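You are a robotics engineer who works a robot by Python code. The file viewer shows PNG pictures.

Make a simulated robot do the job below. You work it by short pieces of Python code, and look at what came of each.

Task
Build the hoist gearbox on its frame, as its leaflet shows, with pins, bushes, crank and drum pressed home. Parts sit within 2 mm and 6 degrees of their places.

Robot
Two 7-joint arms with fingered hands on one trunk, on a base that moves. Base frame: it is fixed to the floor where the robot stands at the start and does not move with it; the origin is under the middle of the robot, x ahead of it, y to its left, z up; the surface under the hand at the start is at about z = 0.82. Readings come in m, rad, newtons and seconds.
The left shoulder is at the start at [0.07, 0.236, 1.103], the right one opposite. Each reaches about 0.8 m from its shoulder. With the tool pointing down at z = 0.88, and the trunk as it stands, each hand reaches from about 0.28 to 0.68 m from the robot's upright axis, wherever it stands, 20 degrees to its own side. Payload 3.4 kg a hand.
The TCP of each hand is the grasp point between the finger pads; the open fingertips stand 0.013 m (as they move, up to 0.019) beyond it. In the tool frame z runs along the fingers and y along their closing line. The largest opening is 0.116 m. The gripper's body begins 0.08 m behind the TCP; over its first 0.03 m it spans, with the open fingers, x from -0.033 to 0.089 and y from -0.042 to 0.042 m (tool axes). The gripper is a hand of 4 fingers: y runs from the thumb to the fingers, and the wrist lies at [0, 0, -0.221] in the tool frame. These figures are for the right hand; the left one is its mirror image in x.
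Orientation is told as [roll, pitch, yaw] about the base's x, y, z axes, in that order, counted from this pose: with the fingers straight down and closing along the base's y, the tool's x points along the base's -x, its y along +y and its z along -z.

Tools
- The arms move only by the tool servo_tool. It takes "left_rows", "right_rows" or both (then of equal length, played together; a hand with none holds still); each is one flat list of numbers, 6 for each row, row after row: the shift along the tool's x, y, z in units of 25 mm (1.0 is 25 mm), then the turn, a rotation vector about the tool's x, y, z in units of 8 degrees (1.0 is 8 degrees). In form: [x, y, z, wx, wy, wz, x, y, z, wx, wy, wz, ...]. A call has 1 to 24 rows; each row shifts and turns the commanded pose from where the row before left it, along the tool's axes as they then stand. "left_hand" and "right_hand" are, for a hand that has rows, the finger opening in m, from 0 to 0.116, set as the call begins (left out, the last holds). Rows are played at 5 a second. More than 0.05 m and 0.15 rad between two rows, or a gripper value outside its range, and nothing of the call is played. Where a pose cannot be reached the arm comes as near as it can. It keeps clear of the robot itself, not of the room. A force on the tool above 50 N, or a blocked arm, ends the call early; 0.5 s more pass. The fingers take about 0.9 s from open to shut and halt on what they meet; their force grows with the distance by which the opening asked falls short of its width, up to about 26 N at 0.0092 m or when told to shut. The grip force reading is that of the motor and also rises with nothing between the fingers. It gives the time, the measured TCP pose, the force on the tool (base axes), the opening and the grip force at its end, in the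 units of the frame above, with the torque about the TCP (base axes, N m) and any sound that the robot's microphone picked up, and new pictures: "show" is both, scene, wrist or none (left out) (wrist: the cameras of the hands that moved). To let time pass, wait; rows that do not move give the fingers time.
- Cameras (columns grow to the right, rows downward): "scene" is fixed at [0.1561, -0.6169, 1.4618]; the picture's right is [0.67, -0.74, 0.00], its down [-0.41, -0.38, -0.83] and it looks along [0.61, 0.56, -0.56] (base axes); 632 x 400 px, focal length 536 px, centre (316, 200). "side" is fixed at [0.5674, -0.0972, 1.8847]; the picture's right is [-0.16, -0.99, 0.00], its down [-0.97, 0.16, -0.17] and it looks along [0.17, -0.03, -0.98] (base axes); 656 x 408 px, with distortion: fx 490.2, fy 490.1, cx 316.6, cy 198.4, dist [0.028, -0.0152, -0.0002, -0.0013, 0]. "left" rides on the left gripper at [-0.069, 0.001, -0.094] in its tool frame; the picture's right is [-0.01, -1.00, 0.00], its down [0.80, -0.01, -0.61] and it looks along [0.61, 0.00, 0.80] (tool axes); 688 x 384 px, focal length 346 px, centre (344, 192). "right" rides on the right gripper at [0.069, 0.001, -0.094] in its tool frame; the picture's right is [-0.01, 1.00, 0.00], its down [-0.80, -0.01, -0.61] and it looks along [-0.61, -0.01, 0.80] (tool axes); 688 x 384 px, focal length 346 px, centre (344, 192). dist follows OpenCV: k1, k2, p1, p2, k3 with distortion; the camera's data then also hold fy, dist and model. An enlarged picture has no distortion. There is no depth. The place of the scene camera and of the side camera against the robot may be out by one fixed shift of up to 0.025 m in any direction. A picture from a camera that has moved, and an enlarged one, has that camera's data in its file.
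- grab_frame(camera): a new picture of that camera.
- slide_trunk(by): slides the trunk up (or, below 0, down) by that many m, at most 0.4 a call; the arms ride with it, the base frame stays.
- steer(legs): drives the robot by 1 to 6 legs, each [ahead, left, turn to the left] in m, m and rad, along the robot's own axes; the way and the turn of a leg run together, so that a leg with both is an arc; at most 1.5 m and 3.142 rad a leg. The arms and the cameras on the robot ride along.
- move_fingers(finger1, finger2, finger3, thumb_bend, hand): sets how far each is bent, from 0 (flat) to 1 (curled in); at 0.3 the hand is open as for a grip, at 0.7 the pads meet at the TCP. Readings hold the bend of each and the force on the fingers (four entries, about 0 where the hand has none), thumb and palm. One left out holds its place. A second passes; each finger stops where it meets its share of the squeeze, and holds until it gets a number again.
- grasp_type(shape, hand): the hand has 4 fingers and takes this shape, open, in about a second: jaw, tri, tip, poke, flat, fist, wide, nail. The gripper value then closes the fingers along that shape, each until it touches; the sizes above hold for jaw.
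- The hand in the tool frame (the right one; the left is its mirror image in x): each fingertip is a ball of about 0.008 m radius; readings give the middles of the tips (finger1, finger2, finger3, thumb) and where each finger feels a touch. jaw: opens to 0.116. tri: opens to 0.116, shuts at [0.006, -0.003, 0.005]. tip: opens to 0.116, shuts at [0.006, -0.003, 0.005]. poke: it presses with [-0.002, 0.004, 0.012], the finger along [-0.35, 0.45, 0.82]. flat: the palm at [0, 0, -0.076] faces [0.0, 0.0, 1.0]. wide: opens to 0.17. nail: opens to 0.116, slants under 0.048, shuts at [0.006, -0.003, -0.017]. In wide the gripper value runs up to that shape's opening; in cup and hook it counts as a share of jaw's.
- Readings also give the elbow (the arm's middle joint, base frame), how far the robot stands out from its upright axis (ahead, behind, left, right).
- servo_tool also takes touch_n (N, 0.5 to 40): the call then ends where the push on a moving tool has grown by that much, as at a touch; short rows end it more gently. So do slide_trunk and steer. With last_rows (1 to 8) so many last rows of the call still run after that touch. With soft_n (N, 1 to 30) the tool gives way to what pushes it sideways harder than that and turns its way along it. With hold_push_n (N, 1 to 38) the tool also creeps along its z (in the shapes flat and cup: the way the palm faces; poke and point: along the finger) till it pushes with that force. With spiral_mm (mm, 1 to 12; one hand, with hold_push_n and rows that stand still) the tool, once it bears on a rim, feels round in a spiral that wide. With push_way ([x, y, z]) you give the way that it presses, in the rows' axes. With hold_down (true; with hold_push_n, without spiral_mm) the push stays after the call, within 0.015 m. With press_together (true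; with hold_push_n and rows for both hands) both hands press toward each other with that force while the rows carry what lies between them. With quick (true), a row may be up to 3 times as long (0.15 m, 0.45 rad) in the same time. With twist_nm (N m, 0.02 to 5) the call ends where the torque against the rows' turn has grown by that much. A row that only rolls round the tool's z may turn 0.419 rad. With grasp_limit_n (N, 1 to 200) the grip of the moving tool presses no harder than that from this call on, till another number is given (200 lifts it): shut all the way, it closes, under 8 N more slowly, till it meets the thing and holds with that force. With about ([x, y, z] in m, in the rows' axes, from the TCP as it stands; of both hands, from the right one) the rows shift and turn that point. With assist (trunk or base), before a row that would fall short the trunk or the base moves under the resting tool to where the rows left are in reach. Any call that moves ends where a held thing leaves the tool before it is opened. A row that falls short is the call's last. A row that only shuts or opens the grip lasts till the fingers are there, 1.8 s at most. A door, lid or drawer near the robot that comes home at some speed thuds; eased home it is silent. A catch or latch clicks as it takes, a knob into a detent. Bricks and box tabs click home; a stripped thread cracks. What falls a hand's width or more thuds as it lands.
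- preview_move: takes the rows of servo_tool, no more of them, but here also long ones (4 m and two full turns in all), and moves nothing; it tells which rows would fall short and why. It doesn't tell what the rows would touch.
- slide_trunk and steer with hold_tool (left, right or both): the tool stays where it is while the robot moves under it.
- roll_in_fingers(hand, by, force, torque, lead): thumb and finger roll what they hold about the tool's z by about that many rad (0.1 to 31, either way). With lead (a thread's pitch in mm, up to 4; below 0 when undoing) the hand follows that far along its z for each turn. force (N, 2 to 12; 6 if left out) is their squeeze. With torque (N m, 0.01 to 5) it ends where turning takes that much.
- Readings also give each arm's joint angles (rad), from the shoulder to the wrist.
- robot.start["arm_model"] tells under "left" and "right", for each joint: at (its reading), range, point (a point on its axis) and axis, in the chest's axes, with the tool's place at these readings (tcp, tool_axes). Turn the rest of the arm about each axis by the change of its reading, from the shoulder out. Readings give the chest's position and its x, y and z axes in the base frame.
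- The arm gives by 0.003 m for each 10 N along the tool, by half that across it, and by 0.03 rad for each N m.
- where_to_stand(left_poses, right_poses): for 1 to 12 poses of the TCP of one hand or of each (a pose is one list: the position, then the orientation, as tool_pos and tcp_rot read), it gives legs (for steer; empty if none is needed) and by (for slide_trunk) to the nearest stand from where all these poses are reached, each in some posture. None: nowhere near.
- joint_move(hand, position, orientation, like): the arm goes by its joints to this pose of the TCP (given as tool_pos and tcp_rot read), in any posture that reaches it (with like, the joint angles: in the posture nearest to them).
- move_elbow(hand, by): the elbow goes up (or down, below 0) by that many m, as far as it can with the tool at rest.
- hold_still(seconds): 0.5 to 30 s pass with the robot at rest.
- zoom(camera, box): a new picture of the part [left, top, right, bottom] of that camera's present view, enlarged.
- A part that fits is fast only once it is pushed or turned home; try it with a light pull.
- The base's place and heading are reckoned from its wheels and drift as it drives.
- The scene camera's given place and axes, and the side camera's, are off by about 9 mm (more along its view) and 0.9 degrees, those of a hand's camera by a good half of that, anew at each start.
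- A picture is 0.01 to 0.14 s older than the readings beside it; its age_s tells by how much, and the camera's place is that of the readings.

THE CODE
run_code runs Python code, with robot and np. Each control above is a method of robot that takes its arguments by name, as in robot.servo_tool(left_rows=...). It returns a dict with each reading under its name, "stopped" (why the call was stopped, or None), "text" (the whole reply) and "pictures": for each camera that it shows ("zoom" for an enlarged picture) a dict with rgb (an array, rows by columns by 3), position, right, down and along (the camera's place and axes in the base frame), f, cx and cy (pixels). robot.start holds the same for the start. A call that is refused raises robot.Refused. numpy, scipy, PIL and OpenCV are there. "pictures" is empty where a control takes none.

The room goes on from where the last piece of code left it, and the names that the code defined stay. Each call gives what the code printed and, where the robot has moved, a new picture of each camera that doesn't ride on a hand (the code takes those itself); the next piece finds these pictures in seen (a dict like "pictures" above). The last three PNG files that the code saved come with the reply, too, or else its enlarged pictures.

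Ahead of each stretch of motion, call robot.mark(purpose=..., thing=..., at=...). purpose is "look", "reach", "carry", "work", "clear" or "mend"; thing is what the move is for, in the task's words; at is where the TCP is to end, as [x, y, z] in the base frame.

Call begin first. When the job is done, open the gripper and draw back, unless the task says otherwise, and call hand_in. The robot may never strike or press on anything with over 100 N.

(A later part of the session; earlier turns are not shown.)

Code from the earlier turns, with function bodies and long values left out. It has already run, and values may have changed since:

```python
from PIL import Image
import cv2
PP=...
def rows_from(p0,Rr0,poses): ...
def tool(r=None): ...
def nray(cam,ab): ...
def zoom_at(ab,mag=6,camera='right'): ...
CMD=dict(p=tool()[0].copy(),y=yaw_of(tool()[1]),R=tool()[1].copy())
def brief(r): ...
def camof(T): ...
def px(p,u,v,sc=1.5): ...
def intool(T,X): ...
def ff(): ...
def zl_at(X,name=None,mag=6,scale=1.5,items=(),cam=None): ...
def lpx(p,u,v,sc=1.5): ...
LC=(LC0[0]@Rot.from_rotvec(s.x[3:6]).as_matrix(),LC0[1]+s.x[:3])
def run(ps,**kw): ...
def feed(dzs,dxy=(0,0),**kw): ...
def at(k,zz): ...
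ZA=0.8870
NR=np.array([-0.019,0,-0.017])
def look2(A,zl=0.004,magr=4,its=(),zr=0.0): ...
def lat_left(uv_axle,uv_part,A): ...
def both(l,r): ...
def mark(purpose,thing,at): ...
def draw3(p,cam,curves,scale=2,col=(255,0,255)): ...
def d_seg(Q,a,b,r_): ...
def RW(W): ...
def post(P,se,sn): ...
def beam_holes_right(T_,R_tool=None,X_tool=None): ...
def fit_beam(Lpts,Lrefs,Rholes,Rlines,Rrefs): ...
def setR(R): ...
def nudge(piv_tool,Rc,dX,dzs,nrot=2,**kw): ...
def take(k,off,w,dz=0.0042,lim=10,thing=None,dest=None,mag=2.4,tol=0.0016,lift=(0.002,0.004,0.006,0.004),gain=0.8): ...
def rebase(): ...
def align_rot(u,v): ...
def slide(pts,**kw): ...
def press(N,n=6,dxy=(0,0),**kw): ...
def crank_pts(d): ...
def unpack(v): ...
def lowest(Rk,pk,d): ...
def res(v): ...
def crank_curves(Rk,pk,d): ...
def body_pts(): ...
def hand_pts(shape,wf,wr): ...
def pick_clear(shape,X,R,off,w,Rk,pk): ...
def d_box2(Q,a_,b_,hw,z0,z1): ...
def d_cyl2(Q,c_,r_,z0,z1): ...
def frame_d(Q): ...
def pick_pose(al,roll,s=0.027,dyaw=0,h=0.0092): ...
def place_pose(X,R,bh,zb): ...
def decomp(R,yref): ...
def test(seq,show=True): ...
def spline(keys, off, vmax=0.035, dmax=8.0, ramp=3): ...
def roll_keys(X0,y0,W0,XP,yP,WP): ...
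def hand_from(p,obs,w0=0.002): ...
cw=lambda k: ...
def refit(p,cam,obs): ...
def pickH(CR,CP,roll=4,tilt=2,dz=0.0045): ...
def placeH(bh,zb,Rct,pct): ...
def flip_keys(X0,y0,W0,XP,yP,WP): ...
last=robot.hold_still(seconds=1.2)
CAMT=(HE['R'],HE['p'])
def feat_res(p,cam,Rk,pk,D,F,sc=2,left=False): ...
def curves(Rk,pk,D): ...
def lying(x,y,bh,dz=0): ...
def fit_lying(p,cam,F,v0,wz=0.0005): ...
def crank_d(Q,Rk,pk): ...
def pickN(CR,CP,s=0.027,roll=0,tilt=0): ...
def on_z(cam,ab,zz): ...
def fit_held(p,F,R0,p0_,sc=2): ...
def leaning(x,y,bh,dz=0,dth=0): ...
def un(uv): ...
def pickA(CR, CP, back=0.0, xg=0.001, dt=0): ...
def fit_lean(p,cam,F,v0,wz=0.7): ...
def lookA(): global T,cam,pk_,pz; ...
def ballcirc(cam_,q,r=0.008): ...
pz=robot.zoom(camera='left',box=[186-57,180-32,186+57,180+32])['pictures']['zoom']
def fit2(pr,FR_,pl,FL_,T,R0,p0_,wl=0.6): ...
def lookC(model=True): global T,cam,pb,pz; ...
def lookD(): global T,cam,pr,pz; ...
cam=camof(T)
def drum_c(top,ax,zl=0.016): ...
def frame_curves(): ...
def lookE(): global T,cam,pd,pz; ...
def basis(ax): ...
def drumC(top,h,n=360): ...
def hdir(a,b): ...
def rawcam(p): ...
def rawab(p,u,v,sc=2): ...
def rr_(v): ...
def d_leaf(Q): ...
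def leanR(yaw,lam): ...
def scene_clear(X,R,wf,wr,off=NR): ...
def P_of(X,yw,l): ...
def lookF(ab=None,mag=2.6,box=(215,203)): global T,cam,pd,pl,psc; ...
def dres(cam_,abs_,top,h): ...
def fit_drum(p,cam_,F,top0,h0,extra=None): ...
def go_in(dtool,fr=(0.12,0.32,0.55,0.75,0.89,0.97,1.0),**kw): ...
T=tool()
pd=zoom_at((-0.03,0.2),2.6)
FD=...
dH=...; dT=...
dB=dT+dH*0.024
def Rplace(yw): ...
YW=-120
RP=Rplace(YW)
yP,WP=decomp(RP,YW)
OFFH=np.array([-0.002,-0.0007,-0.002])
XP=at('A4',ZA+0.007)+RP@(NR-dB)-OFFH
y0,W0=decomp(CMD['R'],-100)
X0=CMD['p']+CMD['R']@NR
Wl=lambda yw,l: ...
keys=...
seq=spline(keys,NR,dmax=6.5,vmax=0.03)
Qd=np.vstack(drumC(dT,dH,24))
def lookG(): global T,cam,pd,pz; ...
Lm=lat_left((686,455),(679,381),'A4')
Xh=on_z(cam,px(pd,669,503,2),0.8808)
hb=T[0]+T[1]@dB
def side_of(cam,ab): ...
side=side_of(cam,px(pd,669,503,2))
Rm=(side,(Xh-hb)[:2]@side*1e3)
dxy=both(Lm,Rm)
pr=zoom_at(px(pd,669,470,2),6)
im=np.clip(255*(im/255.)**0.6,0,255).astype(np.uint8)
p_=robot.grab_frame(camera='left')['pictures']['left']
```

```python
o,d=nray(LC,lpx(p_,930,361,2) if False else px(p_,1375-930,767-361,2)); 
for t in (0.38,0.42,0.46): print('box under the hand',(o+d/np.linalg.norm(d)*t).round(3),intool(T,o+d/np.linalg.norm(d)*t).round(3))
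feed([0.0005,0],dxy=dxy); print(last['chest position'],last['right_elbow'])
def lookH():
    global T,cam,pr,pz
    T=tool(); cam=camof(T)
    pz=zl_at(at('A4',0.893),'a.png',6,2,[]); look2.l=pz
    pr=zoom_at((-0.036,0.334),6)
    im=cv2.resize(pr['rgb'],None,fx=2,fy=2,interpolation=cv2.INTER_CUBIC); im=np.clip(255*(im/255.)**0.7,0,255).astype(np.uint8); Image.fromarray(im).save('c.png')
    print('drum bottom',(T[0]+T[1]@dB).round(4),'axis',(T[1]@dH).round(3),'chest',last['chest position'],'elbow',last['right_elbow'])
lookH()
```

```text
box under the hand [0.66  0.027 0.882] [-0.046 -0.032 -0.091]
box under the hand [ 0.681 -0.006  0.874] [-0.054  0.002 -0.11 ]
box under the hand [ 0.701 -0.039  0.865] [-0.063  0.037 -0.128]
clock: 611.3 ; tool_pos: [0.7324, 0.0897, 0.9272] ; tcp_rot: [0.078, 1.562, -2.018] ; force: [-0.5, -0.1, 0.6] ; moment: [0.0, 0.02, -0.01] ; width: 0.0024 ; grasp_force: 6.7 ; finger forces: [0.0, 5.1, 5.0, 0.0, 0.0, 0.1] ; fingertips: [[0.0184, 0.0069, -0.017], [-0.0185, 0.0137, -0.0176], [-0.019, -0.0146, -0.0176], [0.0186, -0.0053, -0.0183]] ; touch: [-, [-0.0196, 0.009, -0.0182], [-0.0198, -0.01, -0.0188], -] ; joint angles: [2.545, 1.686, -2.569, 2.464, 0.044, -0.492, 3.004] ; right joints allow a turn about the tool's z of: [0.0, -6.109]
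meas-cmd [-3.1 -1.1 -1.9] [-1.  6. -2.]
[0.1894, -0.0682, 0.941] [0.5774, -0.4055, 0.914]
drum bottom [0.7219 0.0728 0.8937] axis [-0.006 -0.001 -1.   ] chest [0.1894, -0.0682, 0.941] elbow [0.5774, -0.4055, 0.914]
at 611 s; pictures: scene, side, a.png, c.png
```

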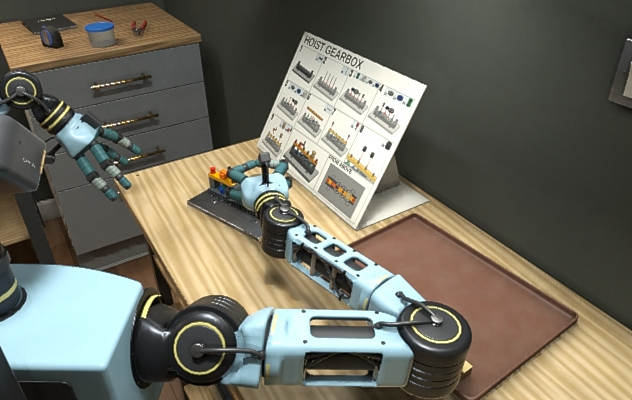

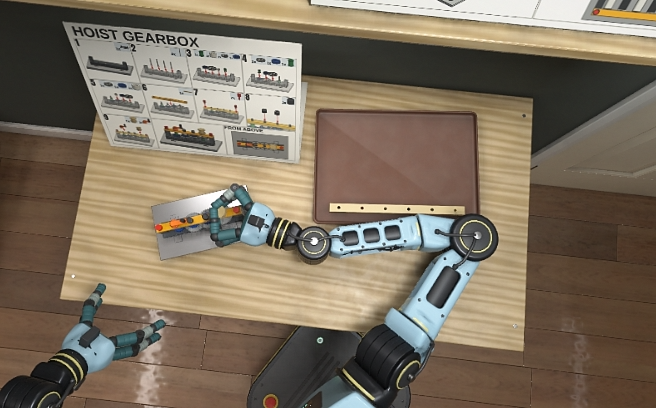

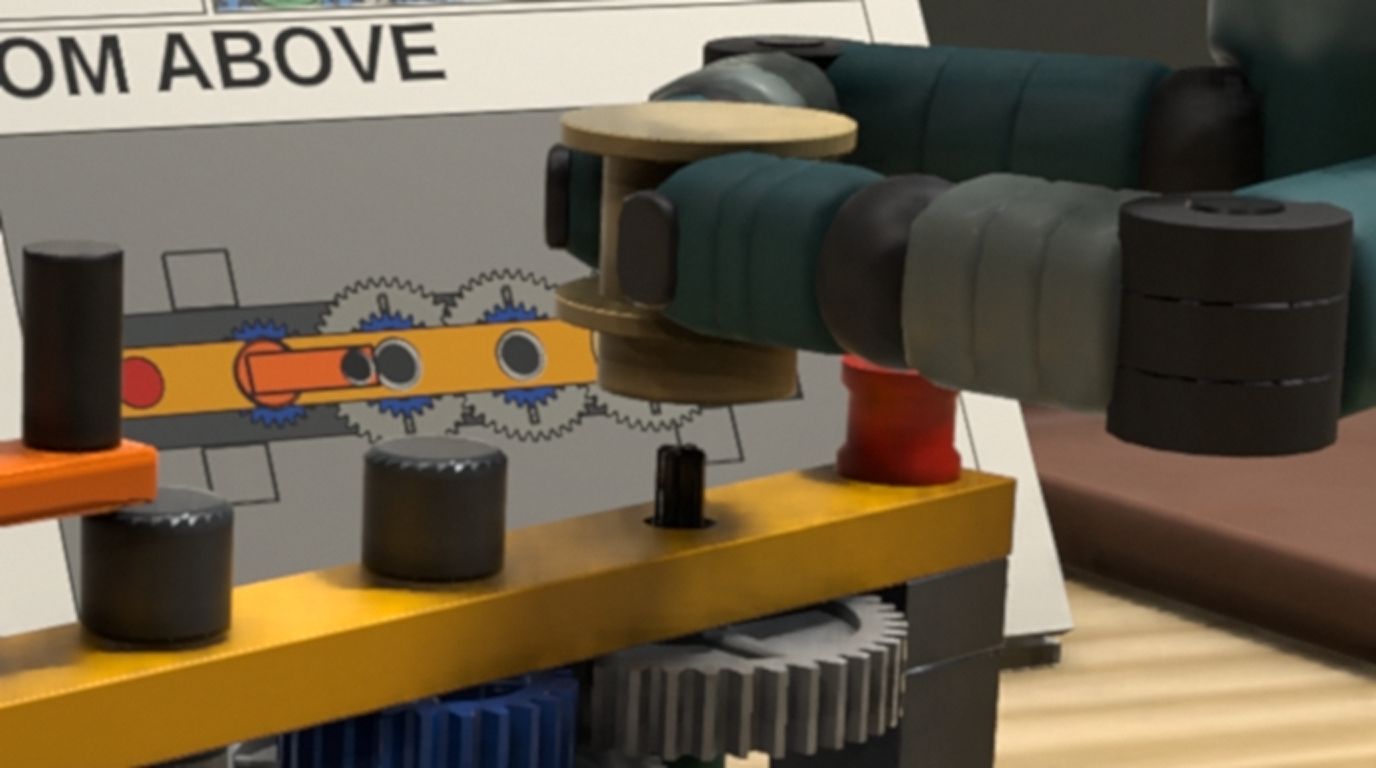

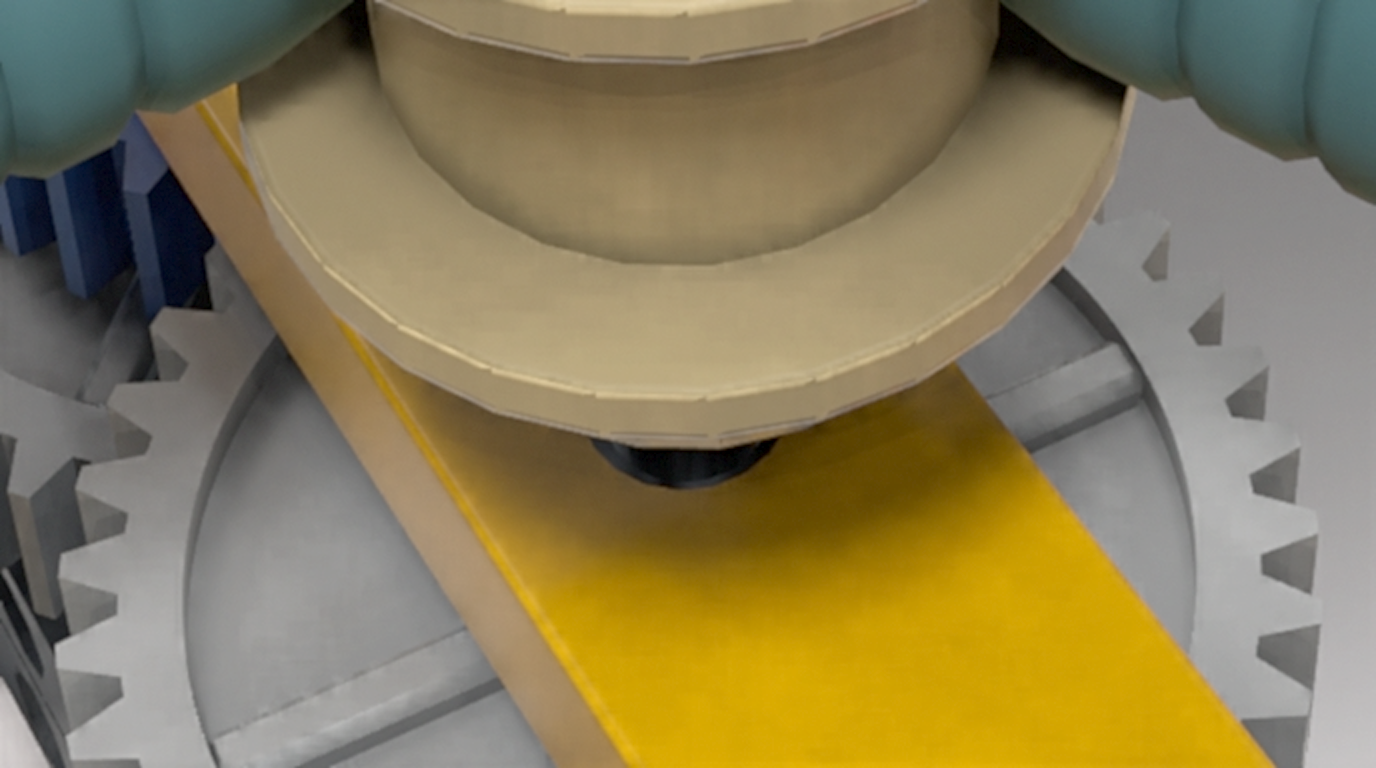

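```python
Lm=lat_left((681,450),(697,384),'A4')
Xh=on_z(cam,px(pr,684,396,2),0.8808); hb=T[0]+T[1]@dB; print(Xh,hb,(Xh-hb)*1e3)
side=side_of(cam,px(pr,684,396,2)); Rm=(side,(Xh-hb)[:2]@side*1e3); dxy=both(Lm,Rm)
feed([0.0,0],dxy=dxy*0.8)
lookH()
```

```text
left: axle z 0.8868 side -0.36 ; part z 0.8930 side 0.85 ; gap 6.14
[0.72211267 0.07399368 0.8808    ] [0.72191903 0.07280772 0.89365617] [  0.19364005   1.18595928 -12.85616752]
want left -1.21 right -0.33
dxy [0.31 1.43]
clock: 612.0 ; tool_pos: [0.7326, 0.0896, 0.9271] ; tcp_rot: [0.057, 1.562, -2.038] ; force: [-0.7, 0.2, 0.0] ; moment: [0.02, -0.04, -0.01] ; width: 0.0024 ; grasp_force: 6.8 ; finger forces: [0.0, 5.1, 5.1, 0.0, 0.1, 0.1] ; fingertips: [[0.0184, 0.0069, -0.017], [-0.0185, 0.0137, -0.0176], [-0.019, -0.0146, -0.0176], [0.0186, -0.0053, -0.0183]] ; touch: [-, [-0.0184, 0.009, -0.0189], [-0.0189, -0.0103, -0.0191], -] ; joint angles: [2.545, 1.686, -2.569, 2.464, 0.042, -0.492, 3.005] ; right joints allow a turn about the tool's z of: [0.0, -6.109]
meas-cmd [-3.2 -2.3 -2. ] [-1.  7. -1.]
drum bottom [0.7221 0.0727 0.8936] axis [-0.007 -0.001 -1.   ] chest [0.1894, -0.0682, 0.941] elbow [0.5774, -0.4055, 0.914]
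at 612 s; pictures: scene, side, a.png, c.png
```

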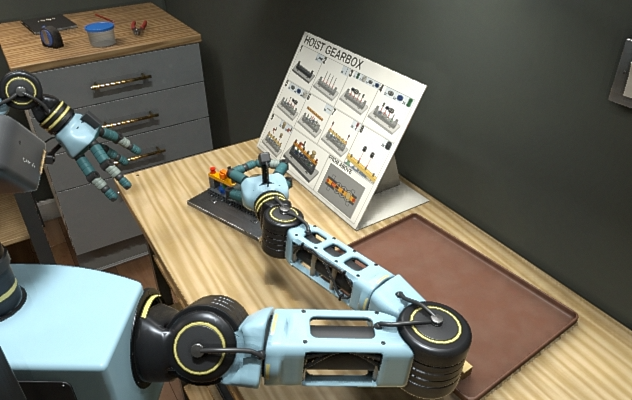

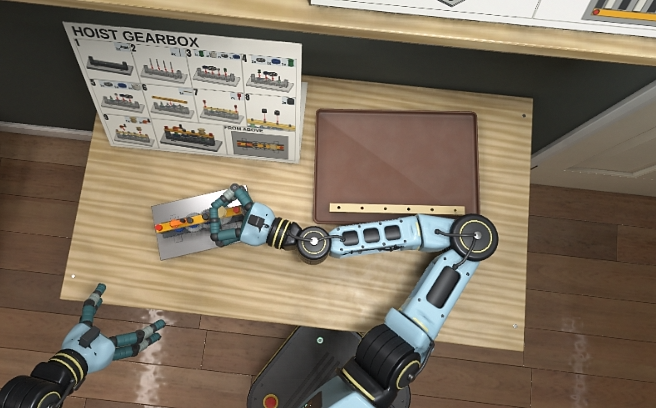

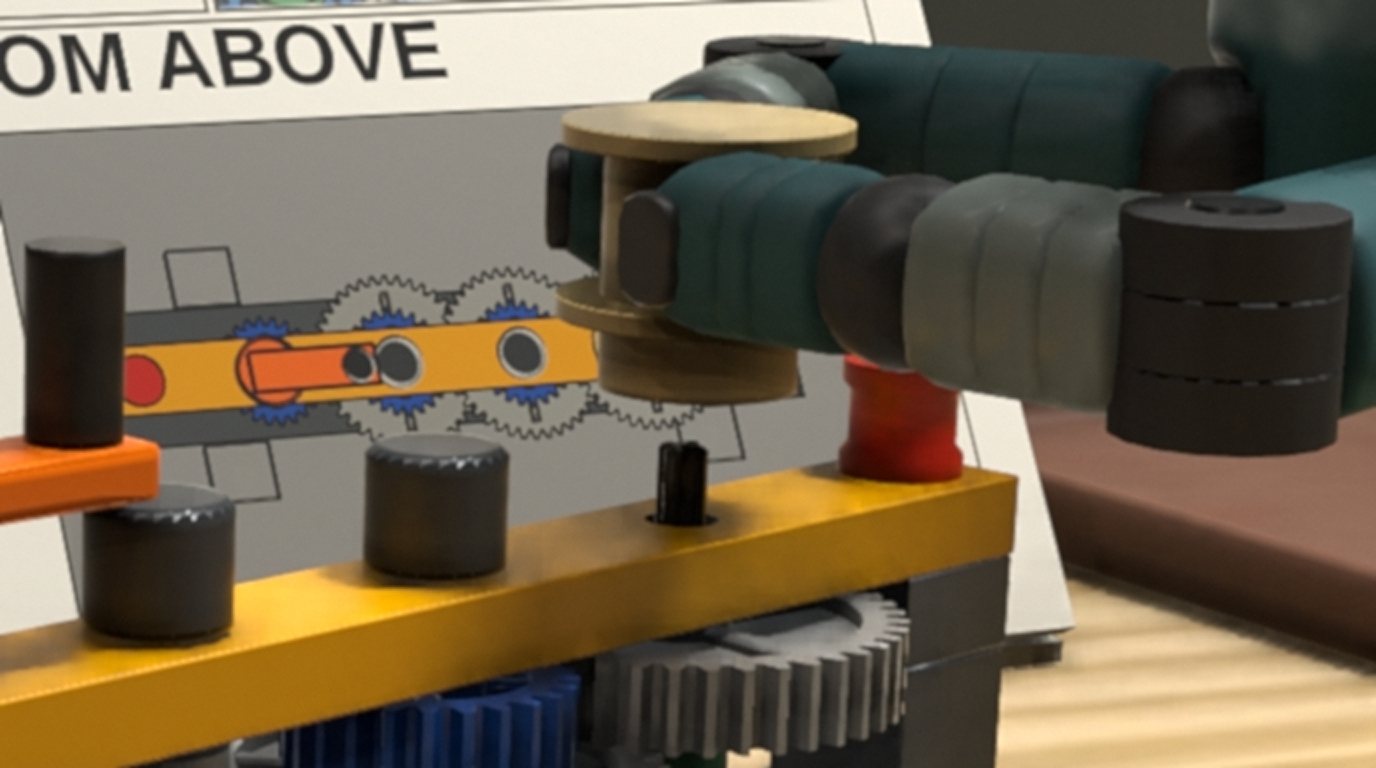

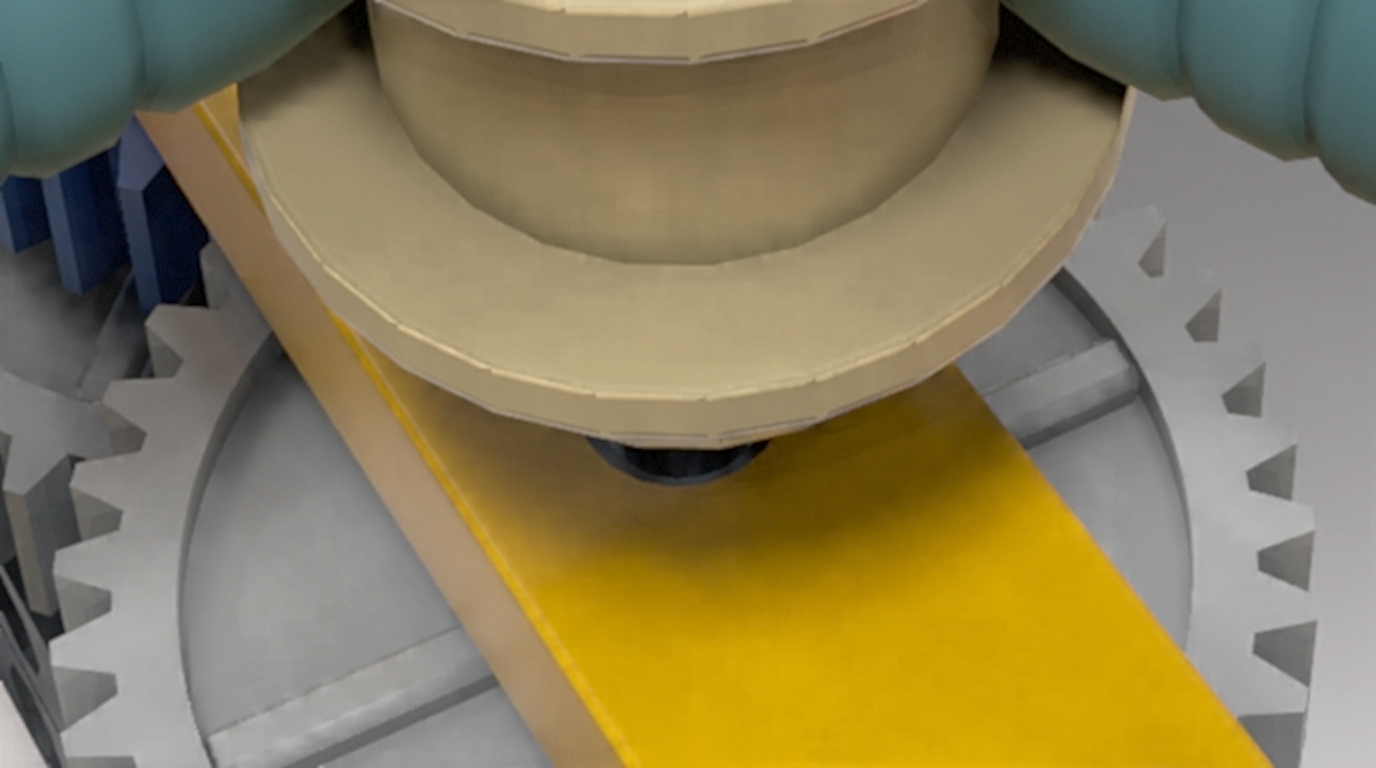

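```python
feed([0.0,0],dxy=(0.0001,0.0007),quiet=True); print(last['right_tool_pos'],last['right_joint angles'])
def trunk(by,**kw):
    global last
    z0=last['chest position'][2]; p0=tool()[0]; last=robot.slide_trunk(by=by,hold_tool='left',**kw); brief(last)
    print('chest moved %.1f tool moved'%((last['chest position'][2]-z0)*1e3),((tool()[0]-p0)*1e3).round(1),last['stopped'])
    CMD['p']=CMD['p']+[0,0,tool()[0][2]-p0[2]]
trunk(-0.0037)
lookH()
```

```text
meas-cmd [-3.3 -3.  -2.1] [-1.  7. -1.]
[0.7326, 0.0896, 0.927] [2.545, 1.686, -2.569, 2.464, 0.042, -0.492, 3.005]
clock: 613.0 ; tool_pos: [0.7335, 0.0901, 0.9235] ; tcp_rot: [0.061, 1.56, -2.036] ; force: [-0.6, 0.1, 0.0] ; moment: [-0.01, -0.03, 0.0] ; width: 0.0024 ; grasp_force: 7.1 ; finger forces: [0.0, 5.0, 5.1, 0.0, 0.1, 0.0] ; fingertips: [[0.0184, 0.0069, -0.017], [-0.0185, 0.0137, -0.0176], [-0.019, -0.0146, -0.0176], [0.0186, -0.0053, -0.0183]] ; touch: [-, [-0.0181, 0.0091, -0.0179], [-0.0192, -0.0106, -0.0189], -] ; joint angles: [2.529, 1.679, -2.55, 2.463, 0.042, -0.494, 3.012]
chest moved -4.0 tool moved [ 0.9  0.5 -3.5] None
drum bottom [0.723  0.0732 0.89  ] axis [-0.007 -0.003 -1.   ] chest [0.1903, -0.0691, 0.937] elbow [0.5787, -0.4042, 0.9135]
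at 613 s; pictures: scene, side, a.png, c.png
```

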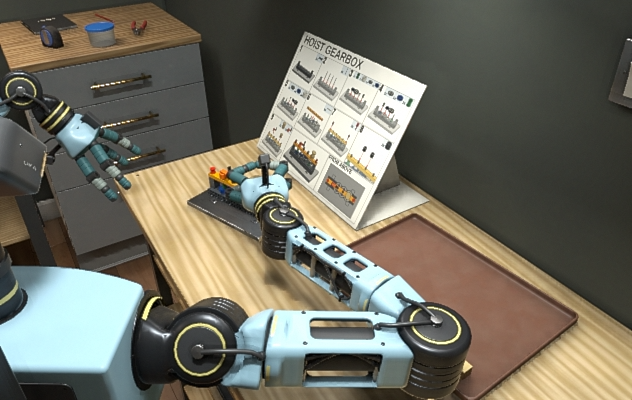

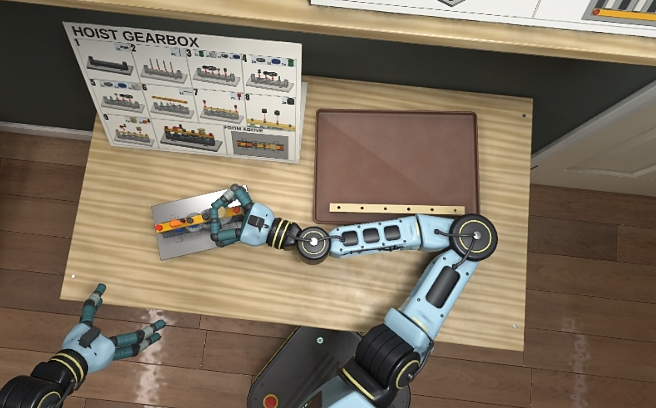

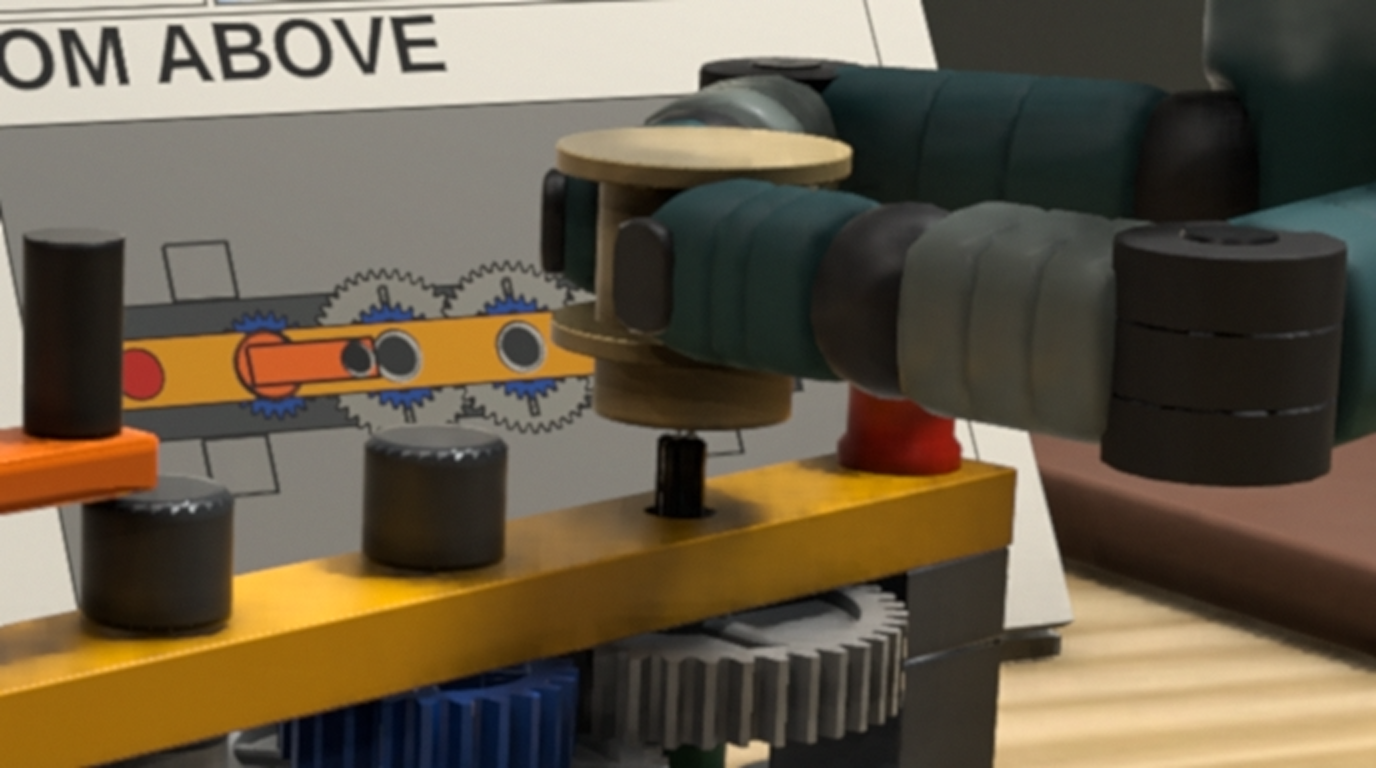

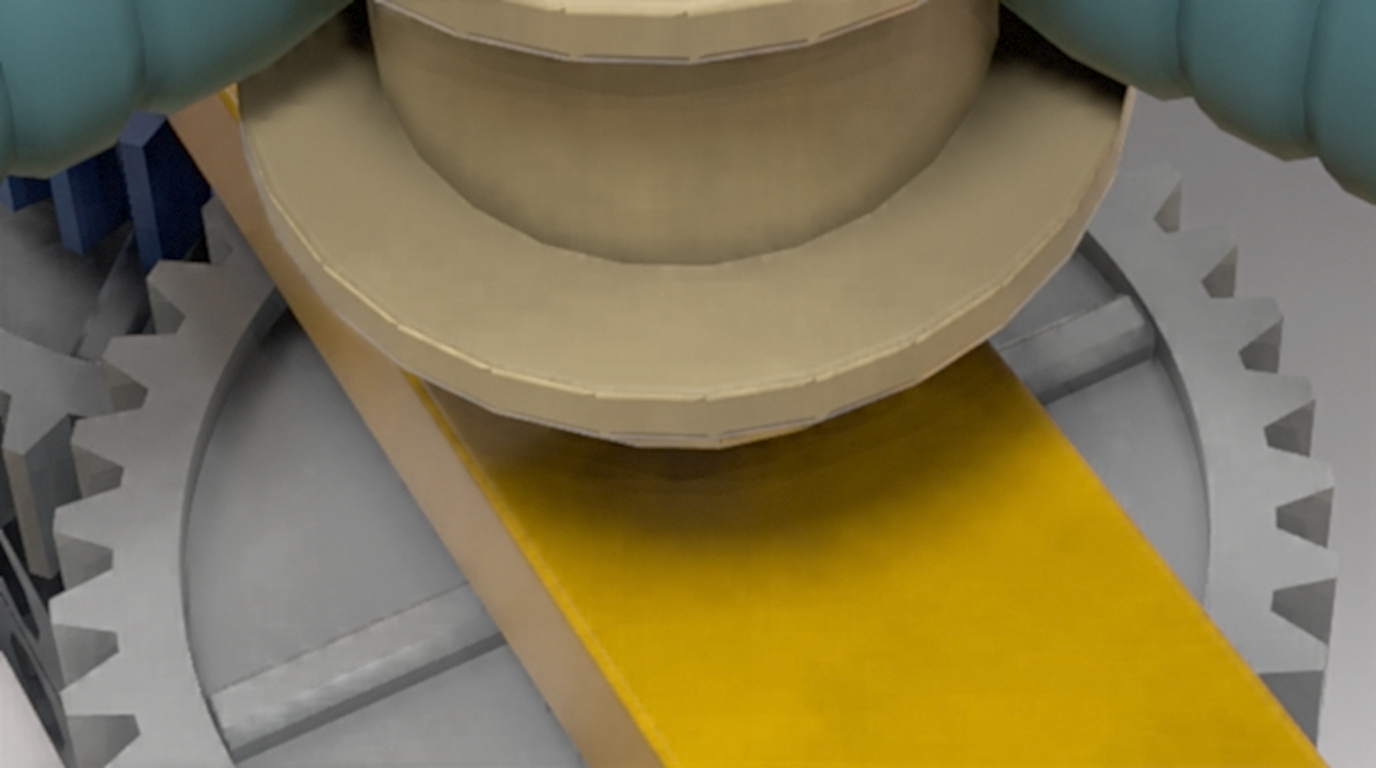

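```python
trunk(-0.006,touch_n=3)
lookH()
```

```text
clock: 614.0 ; tool_pos: [0.7334, 0.0888, 0.9181] ; tcp_rot: [0.048, 1.56, -2.045] ; force: [-0.1, 0.3, 0.0] ; moment: [-0.03, 0.02, -0.02] ; width: 0.0024 ; grasp_force: 6.7 ; finger forces: [0.1, 5.1, 5.1, 0.0, 0.1, 0.0] ; fingertips: [[0.0184, 0.0069, -0.017], [-0.0185, 0.0137, -0.0176], [-0.019, -0.0146, -0.0176], [0.0186, -0.0053, -0.0183]] ; touch: [-, [-0.0186, 0.009, -0.0184], [-0.0188, -0.0103, -0.0188], -] ; joint angles: [2.525, 1.677, -2.543, 2.463, 0.045, -0.494, 3.012]
chest moved -6.7 tool moved [-0.1 -1.3 -5.4] None
drum bottom [0.7229 0.0718 0.8846] axis [-0.008 -0.003 -1.   ] chest [0.1901, -0.07, 0.9303] elbow [0.5805, -0.4067, 0.9083]
at 614 s; pictures: scene, side, a.png, c.png
```

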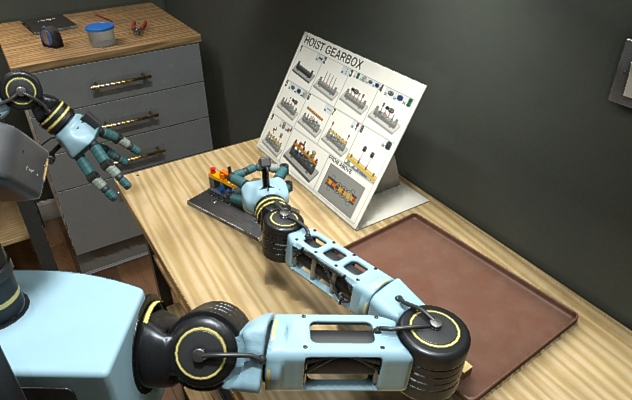

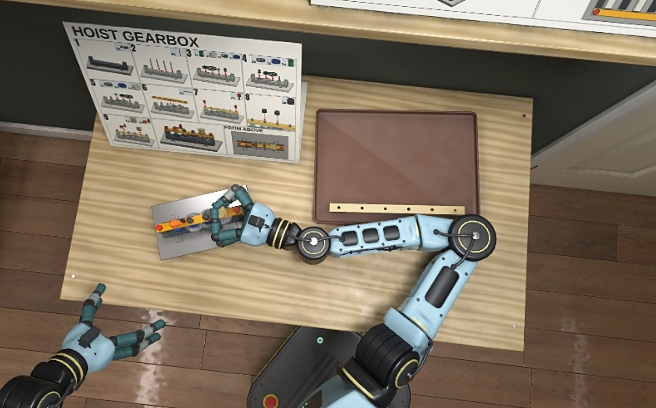

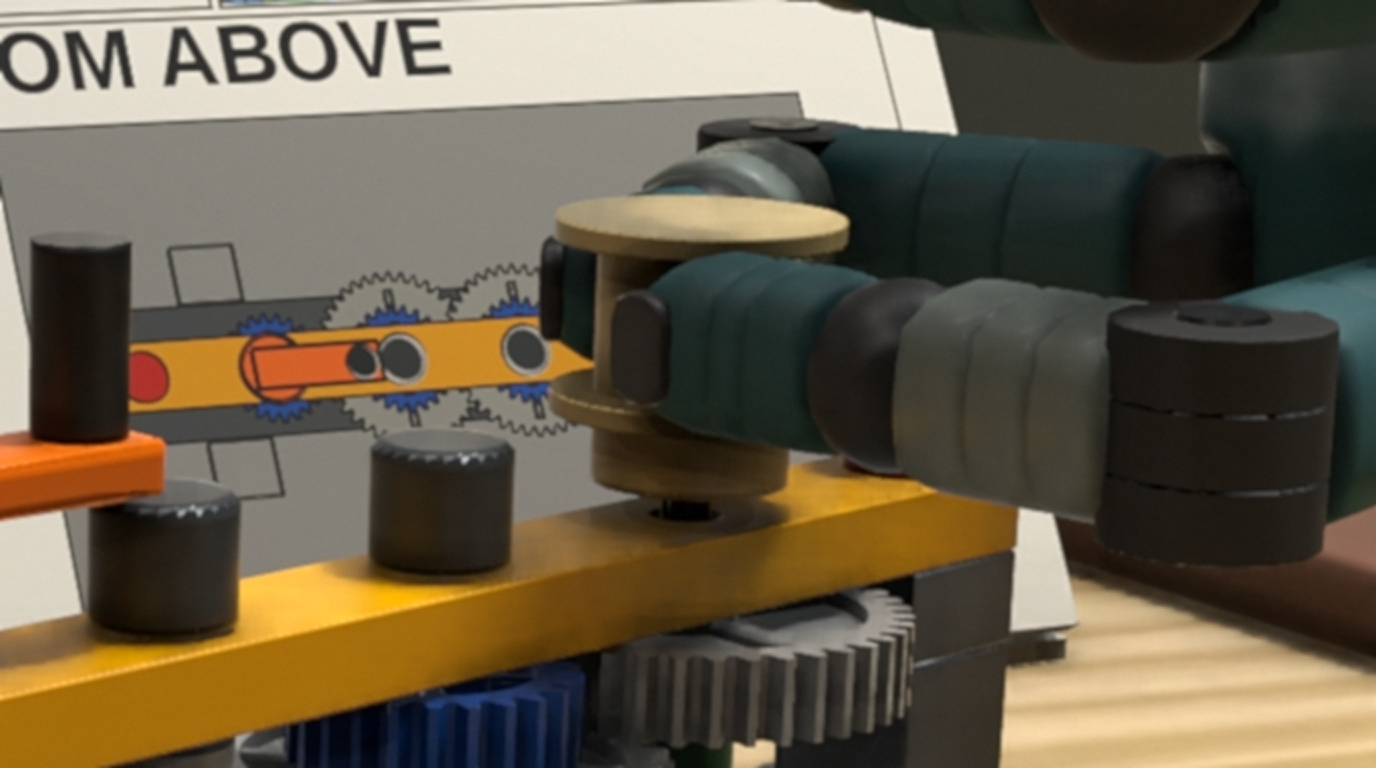

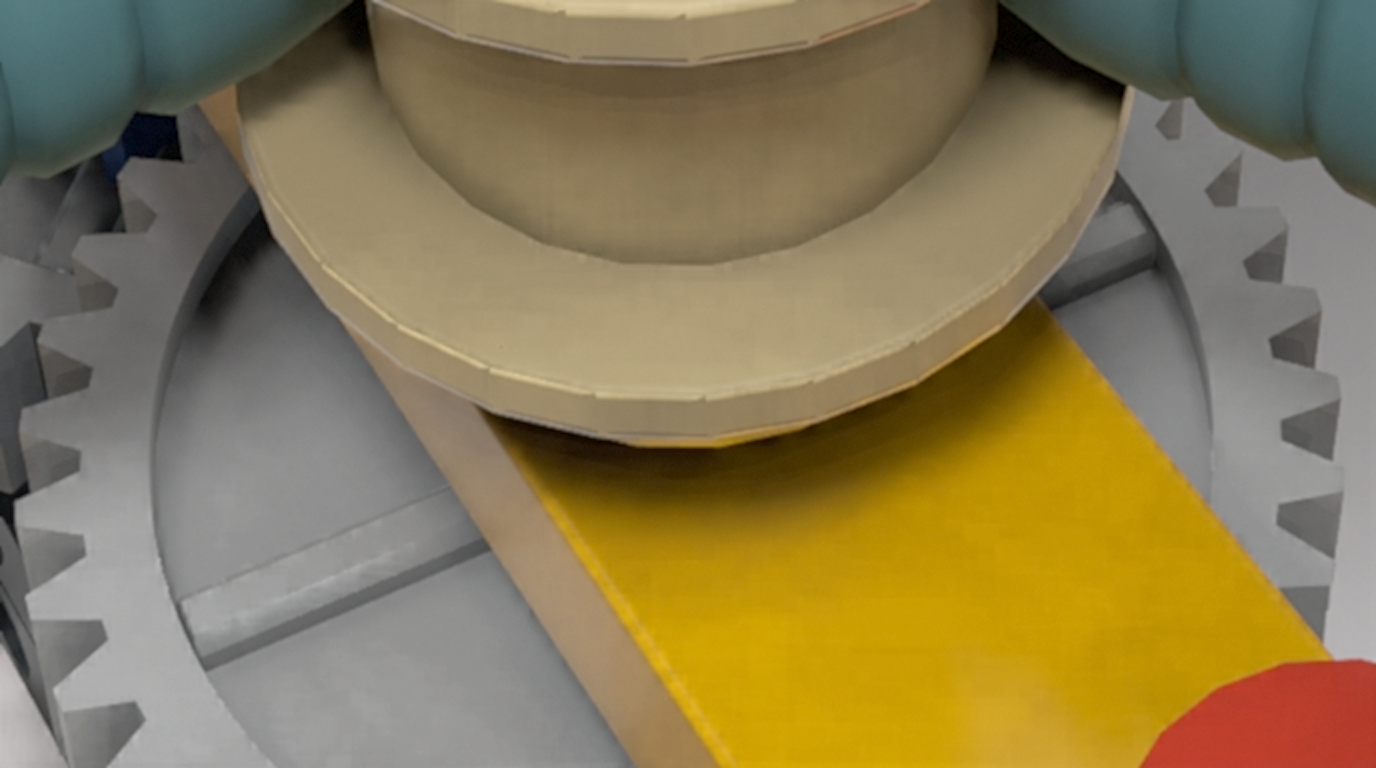

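```python
MEND=False
mark('work','drum',tool()[0]-[0,0,0.004])
trunk(-0.007,touch_n=9)
lookH()
```

```text
clock: 615.4 ; tool_pos: [0.7329, 0.0903, 0.9135] ; tcp_rot: [0.066, 1.559, -2.033] ; force: [0.0, 0.0, 6.3] ; moment: [-0.1, 0.03, 0.01] ; width: 0.0024 ; grasp_force: 7.3 ; finger forces: [0.0, 5.6, 5.7, 0.1, 0.0, 0.0] ; fingertips: [[0.0184, 0.0069, -0.017], [-0.0185, 0.0137, -0.0176], [-0.019, -0.0146, -0.0176], [0.0186, -0.0053, -0.0183]] ; touch: [-, [-0.0203, 0.0091, -0.0181], [-0.02, -0.0097, -0.0191], -] ; joint angles: [2.548, 1.667, -2.566, 2.457, 0.047, -0.496, 3.018] ; heard: snap ; stopped: the force on the tool changed by as much as was asked; the commanded pose is now the measured one
chest moved -3.6 tool moved [-0.5  1.5 -4.6] the force on the tool changed by as much as was asked; the commanded pose is now the measured one
drum bottom [0.7223 0.0734 0.88  ] axis [-0.008 -0.004 -1.   ] chest [0.1896, -0.0698, 0.9267] elbow [0.5808, -0.4025, 0.9049]
at 615 s; pictures: scene, side, a.png, c.png
```

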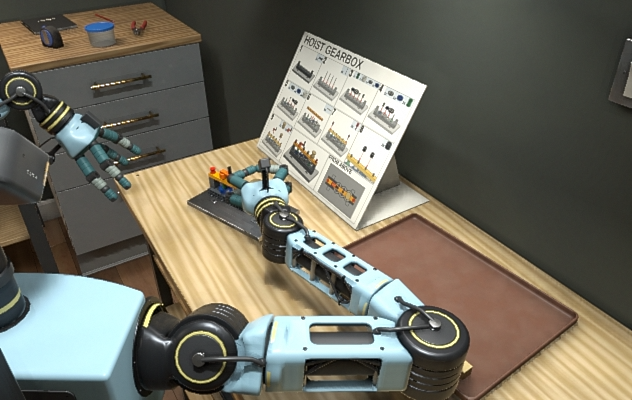

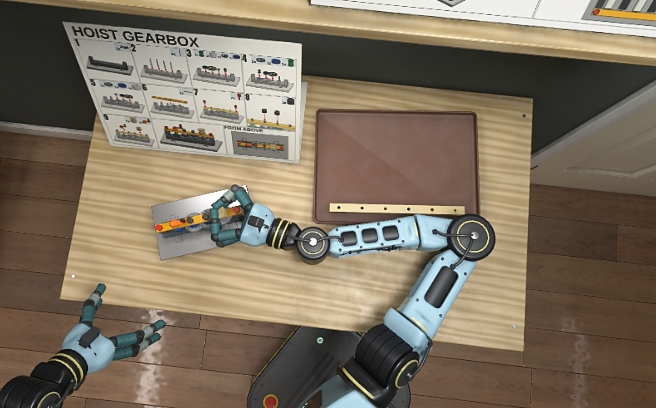

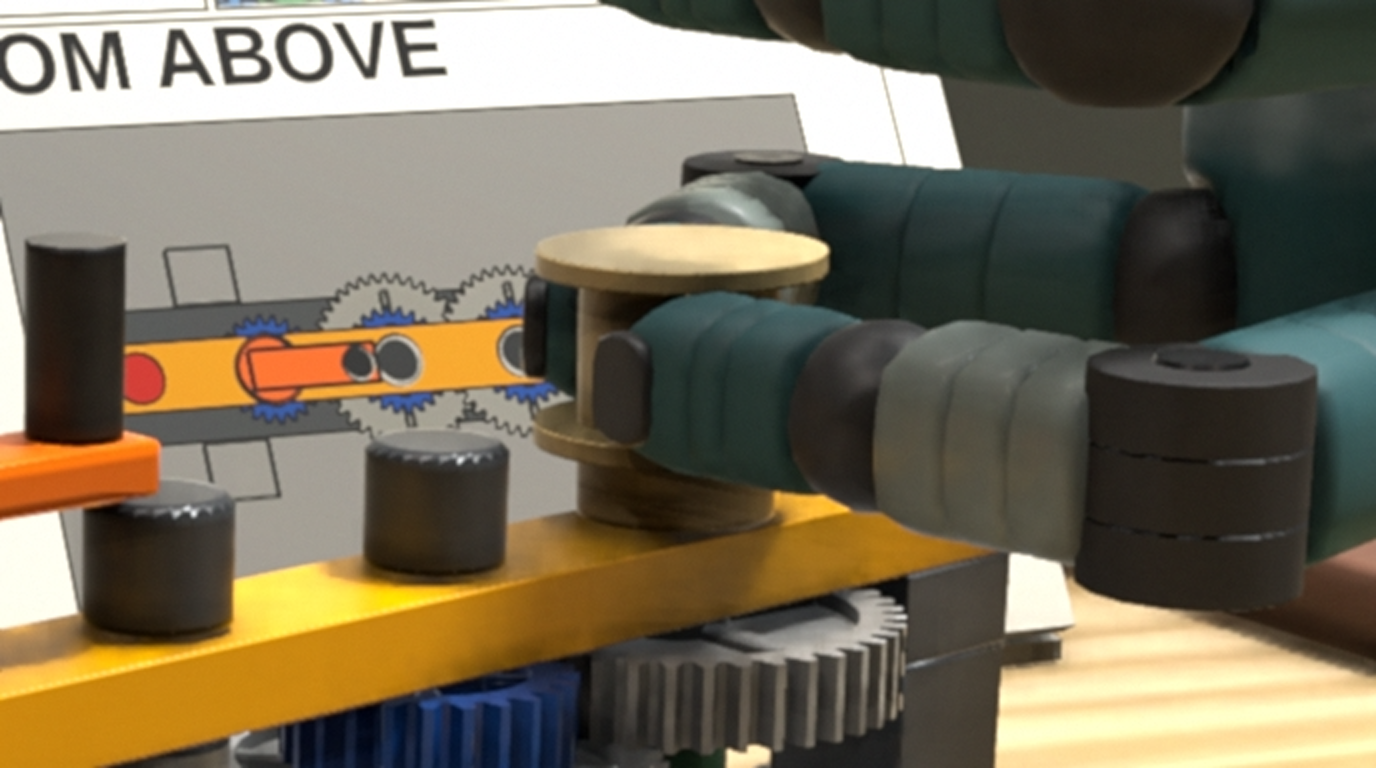

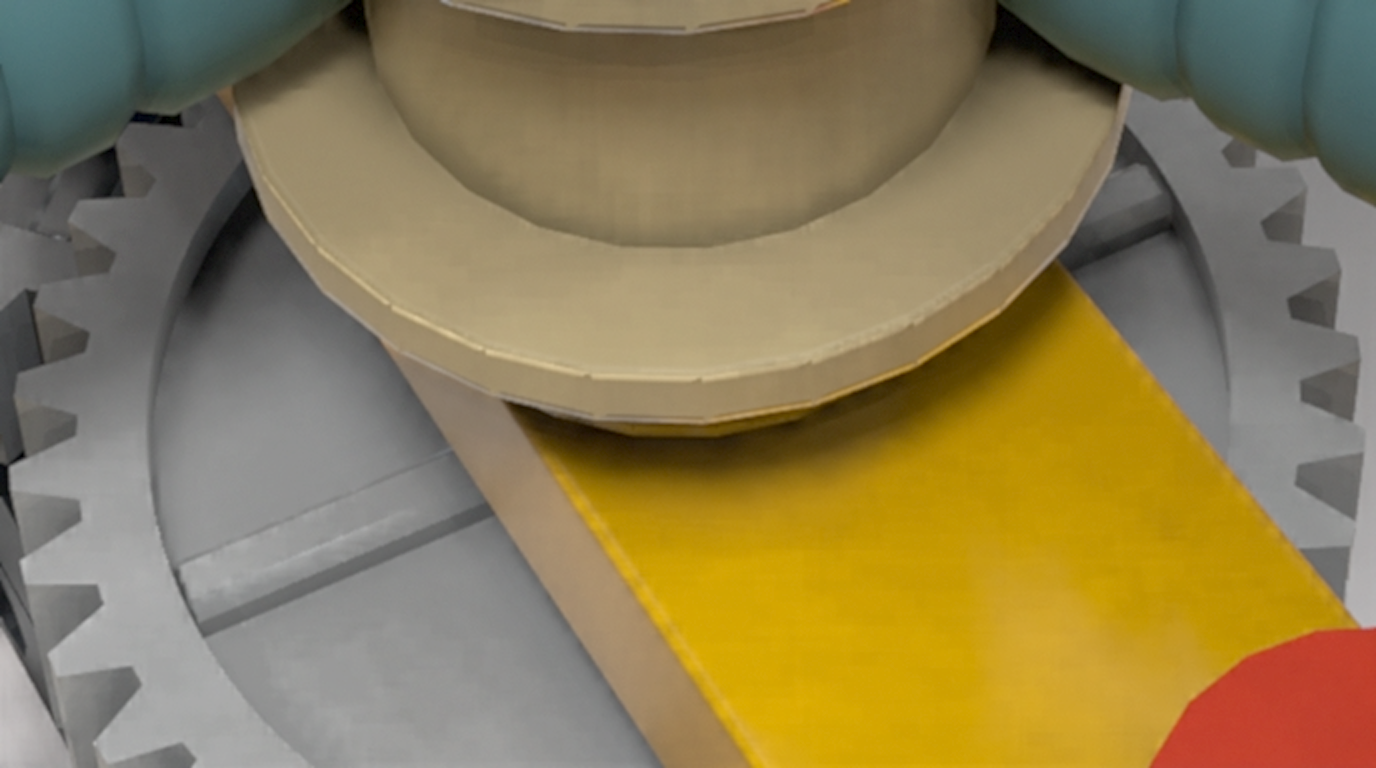

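```python
mark('work','drum',tool()[0]+[0,0,0.004])
trunk(0.002)
if abs(last['right_force'][2])<2.5: trunk(0.0025,touch_n=2.5)
lookH()
```

```text
clock: 616.1 ; tool_pos: [0.7339, 0.0904, 0.9144] ; tcp_rot: [0.016, 1.562, -2.077] ; force: [0.2, -0.1, -0.9] ; moment: [-0.03, 0.02, 0.02] ; width: 0.0024 ; grasp_force: 7.3 ; finger forces: [0.0, 4.9, 5.2, 0.0, 0.0, 0.0] ; fingertips: [[0.0184, 0.0069, -0.017], [-0.0185, 0.0137, -0.0176], [-0.019, -0.0146, -0.0176], [0.0186, -0.0053, -0.0183]] ; touch: [-, [-0.0186, 0.0086, -0.0181], [-0.0187, -0.0103, -0.0185], -] ; joint angles: [2.546, 1.672, -2.557, 2.459, 0.059, -0.496, 3.005]
chest moved 0.9 tool moved [1.  0.1 0.9] None
clock: 617.3 ; tool_pos: [0.7333, 0.0903, 0.9168] ; tcp_rot: [0.011, 1.564, -2.087] ; force: [-0.5, -0.3, -2.4] ; moment: [0.05, -0.06, -0.01] ; width: 0.0024 ; grasp_force: 6.9 ; finger forces: [0.0, 5.0, 5.1, 0.0, 0.0, 0.0] ; fingertips: [[0.0184, 0.0069, -0.017], [-0.0185, 0.0137, -0.0176], [-0.019, -0.0146, -0.0176], [0.0186, -0.0053, -0.0183]] ; touch: [-, [-0.0173, 0.0091, -0.0182], [-0.0184, -0.0096, -0.0191], -] ; joint angles: [2.545, 1.674, -2.569, 2.461, 0.03, -0.496, 3.025] ; stopped: the force on the tool changed by as much as was asked; the commanded pose is now the measured one
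chest moved 3.1 tool moved [-0.6 -0.1  2.4] the force on the tool changed by as much as was asked; the commanded pose is now the measured one
drum bottom [0.7228 0.0735 0.8832] axis [-0.006  0.001 -1.   ] chest [0.1898, -0.0685, 0.9307] elbow [0.5838, -0.4025, 0.9069]
at 617 s; pictures: scene, side, a.png, c.png
```

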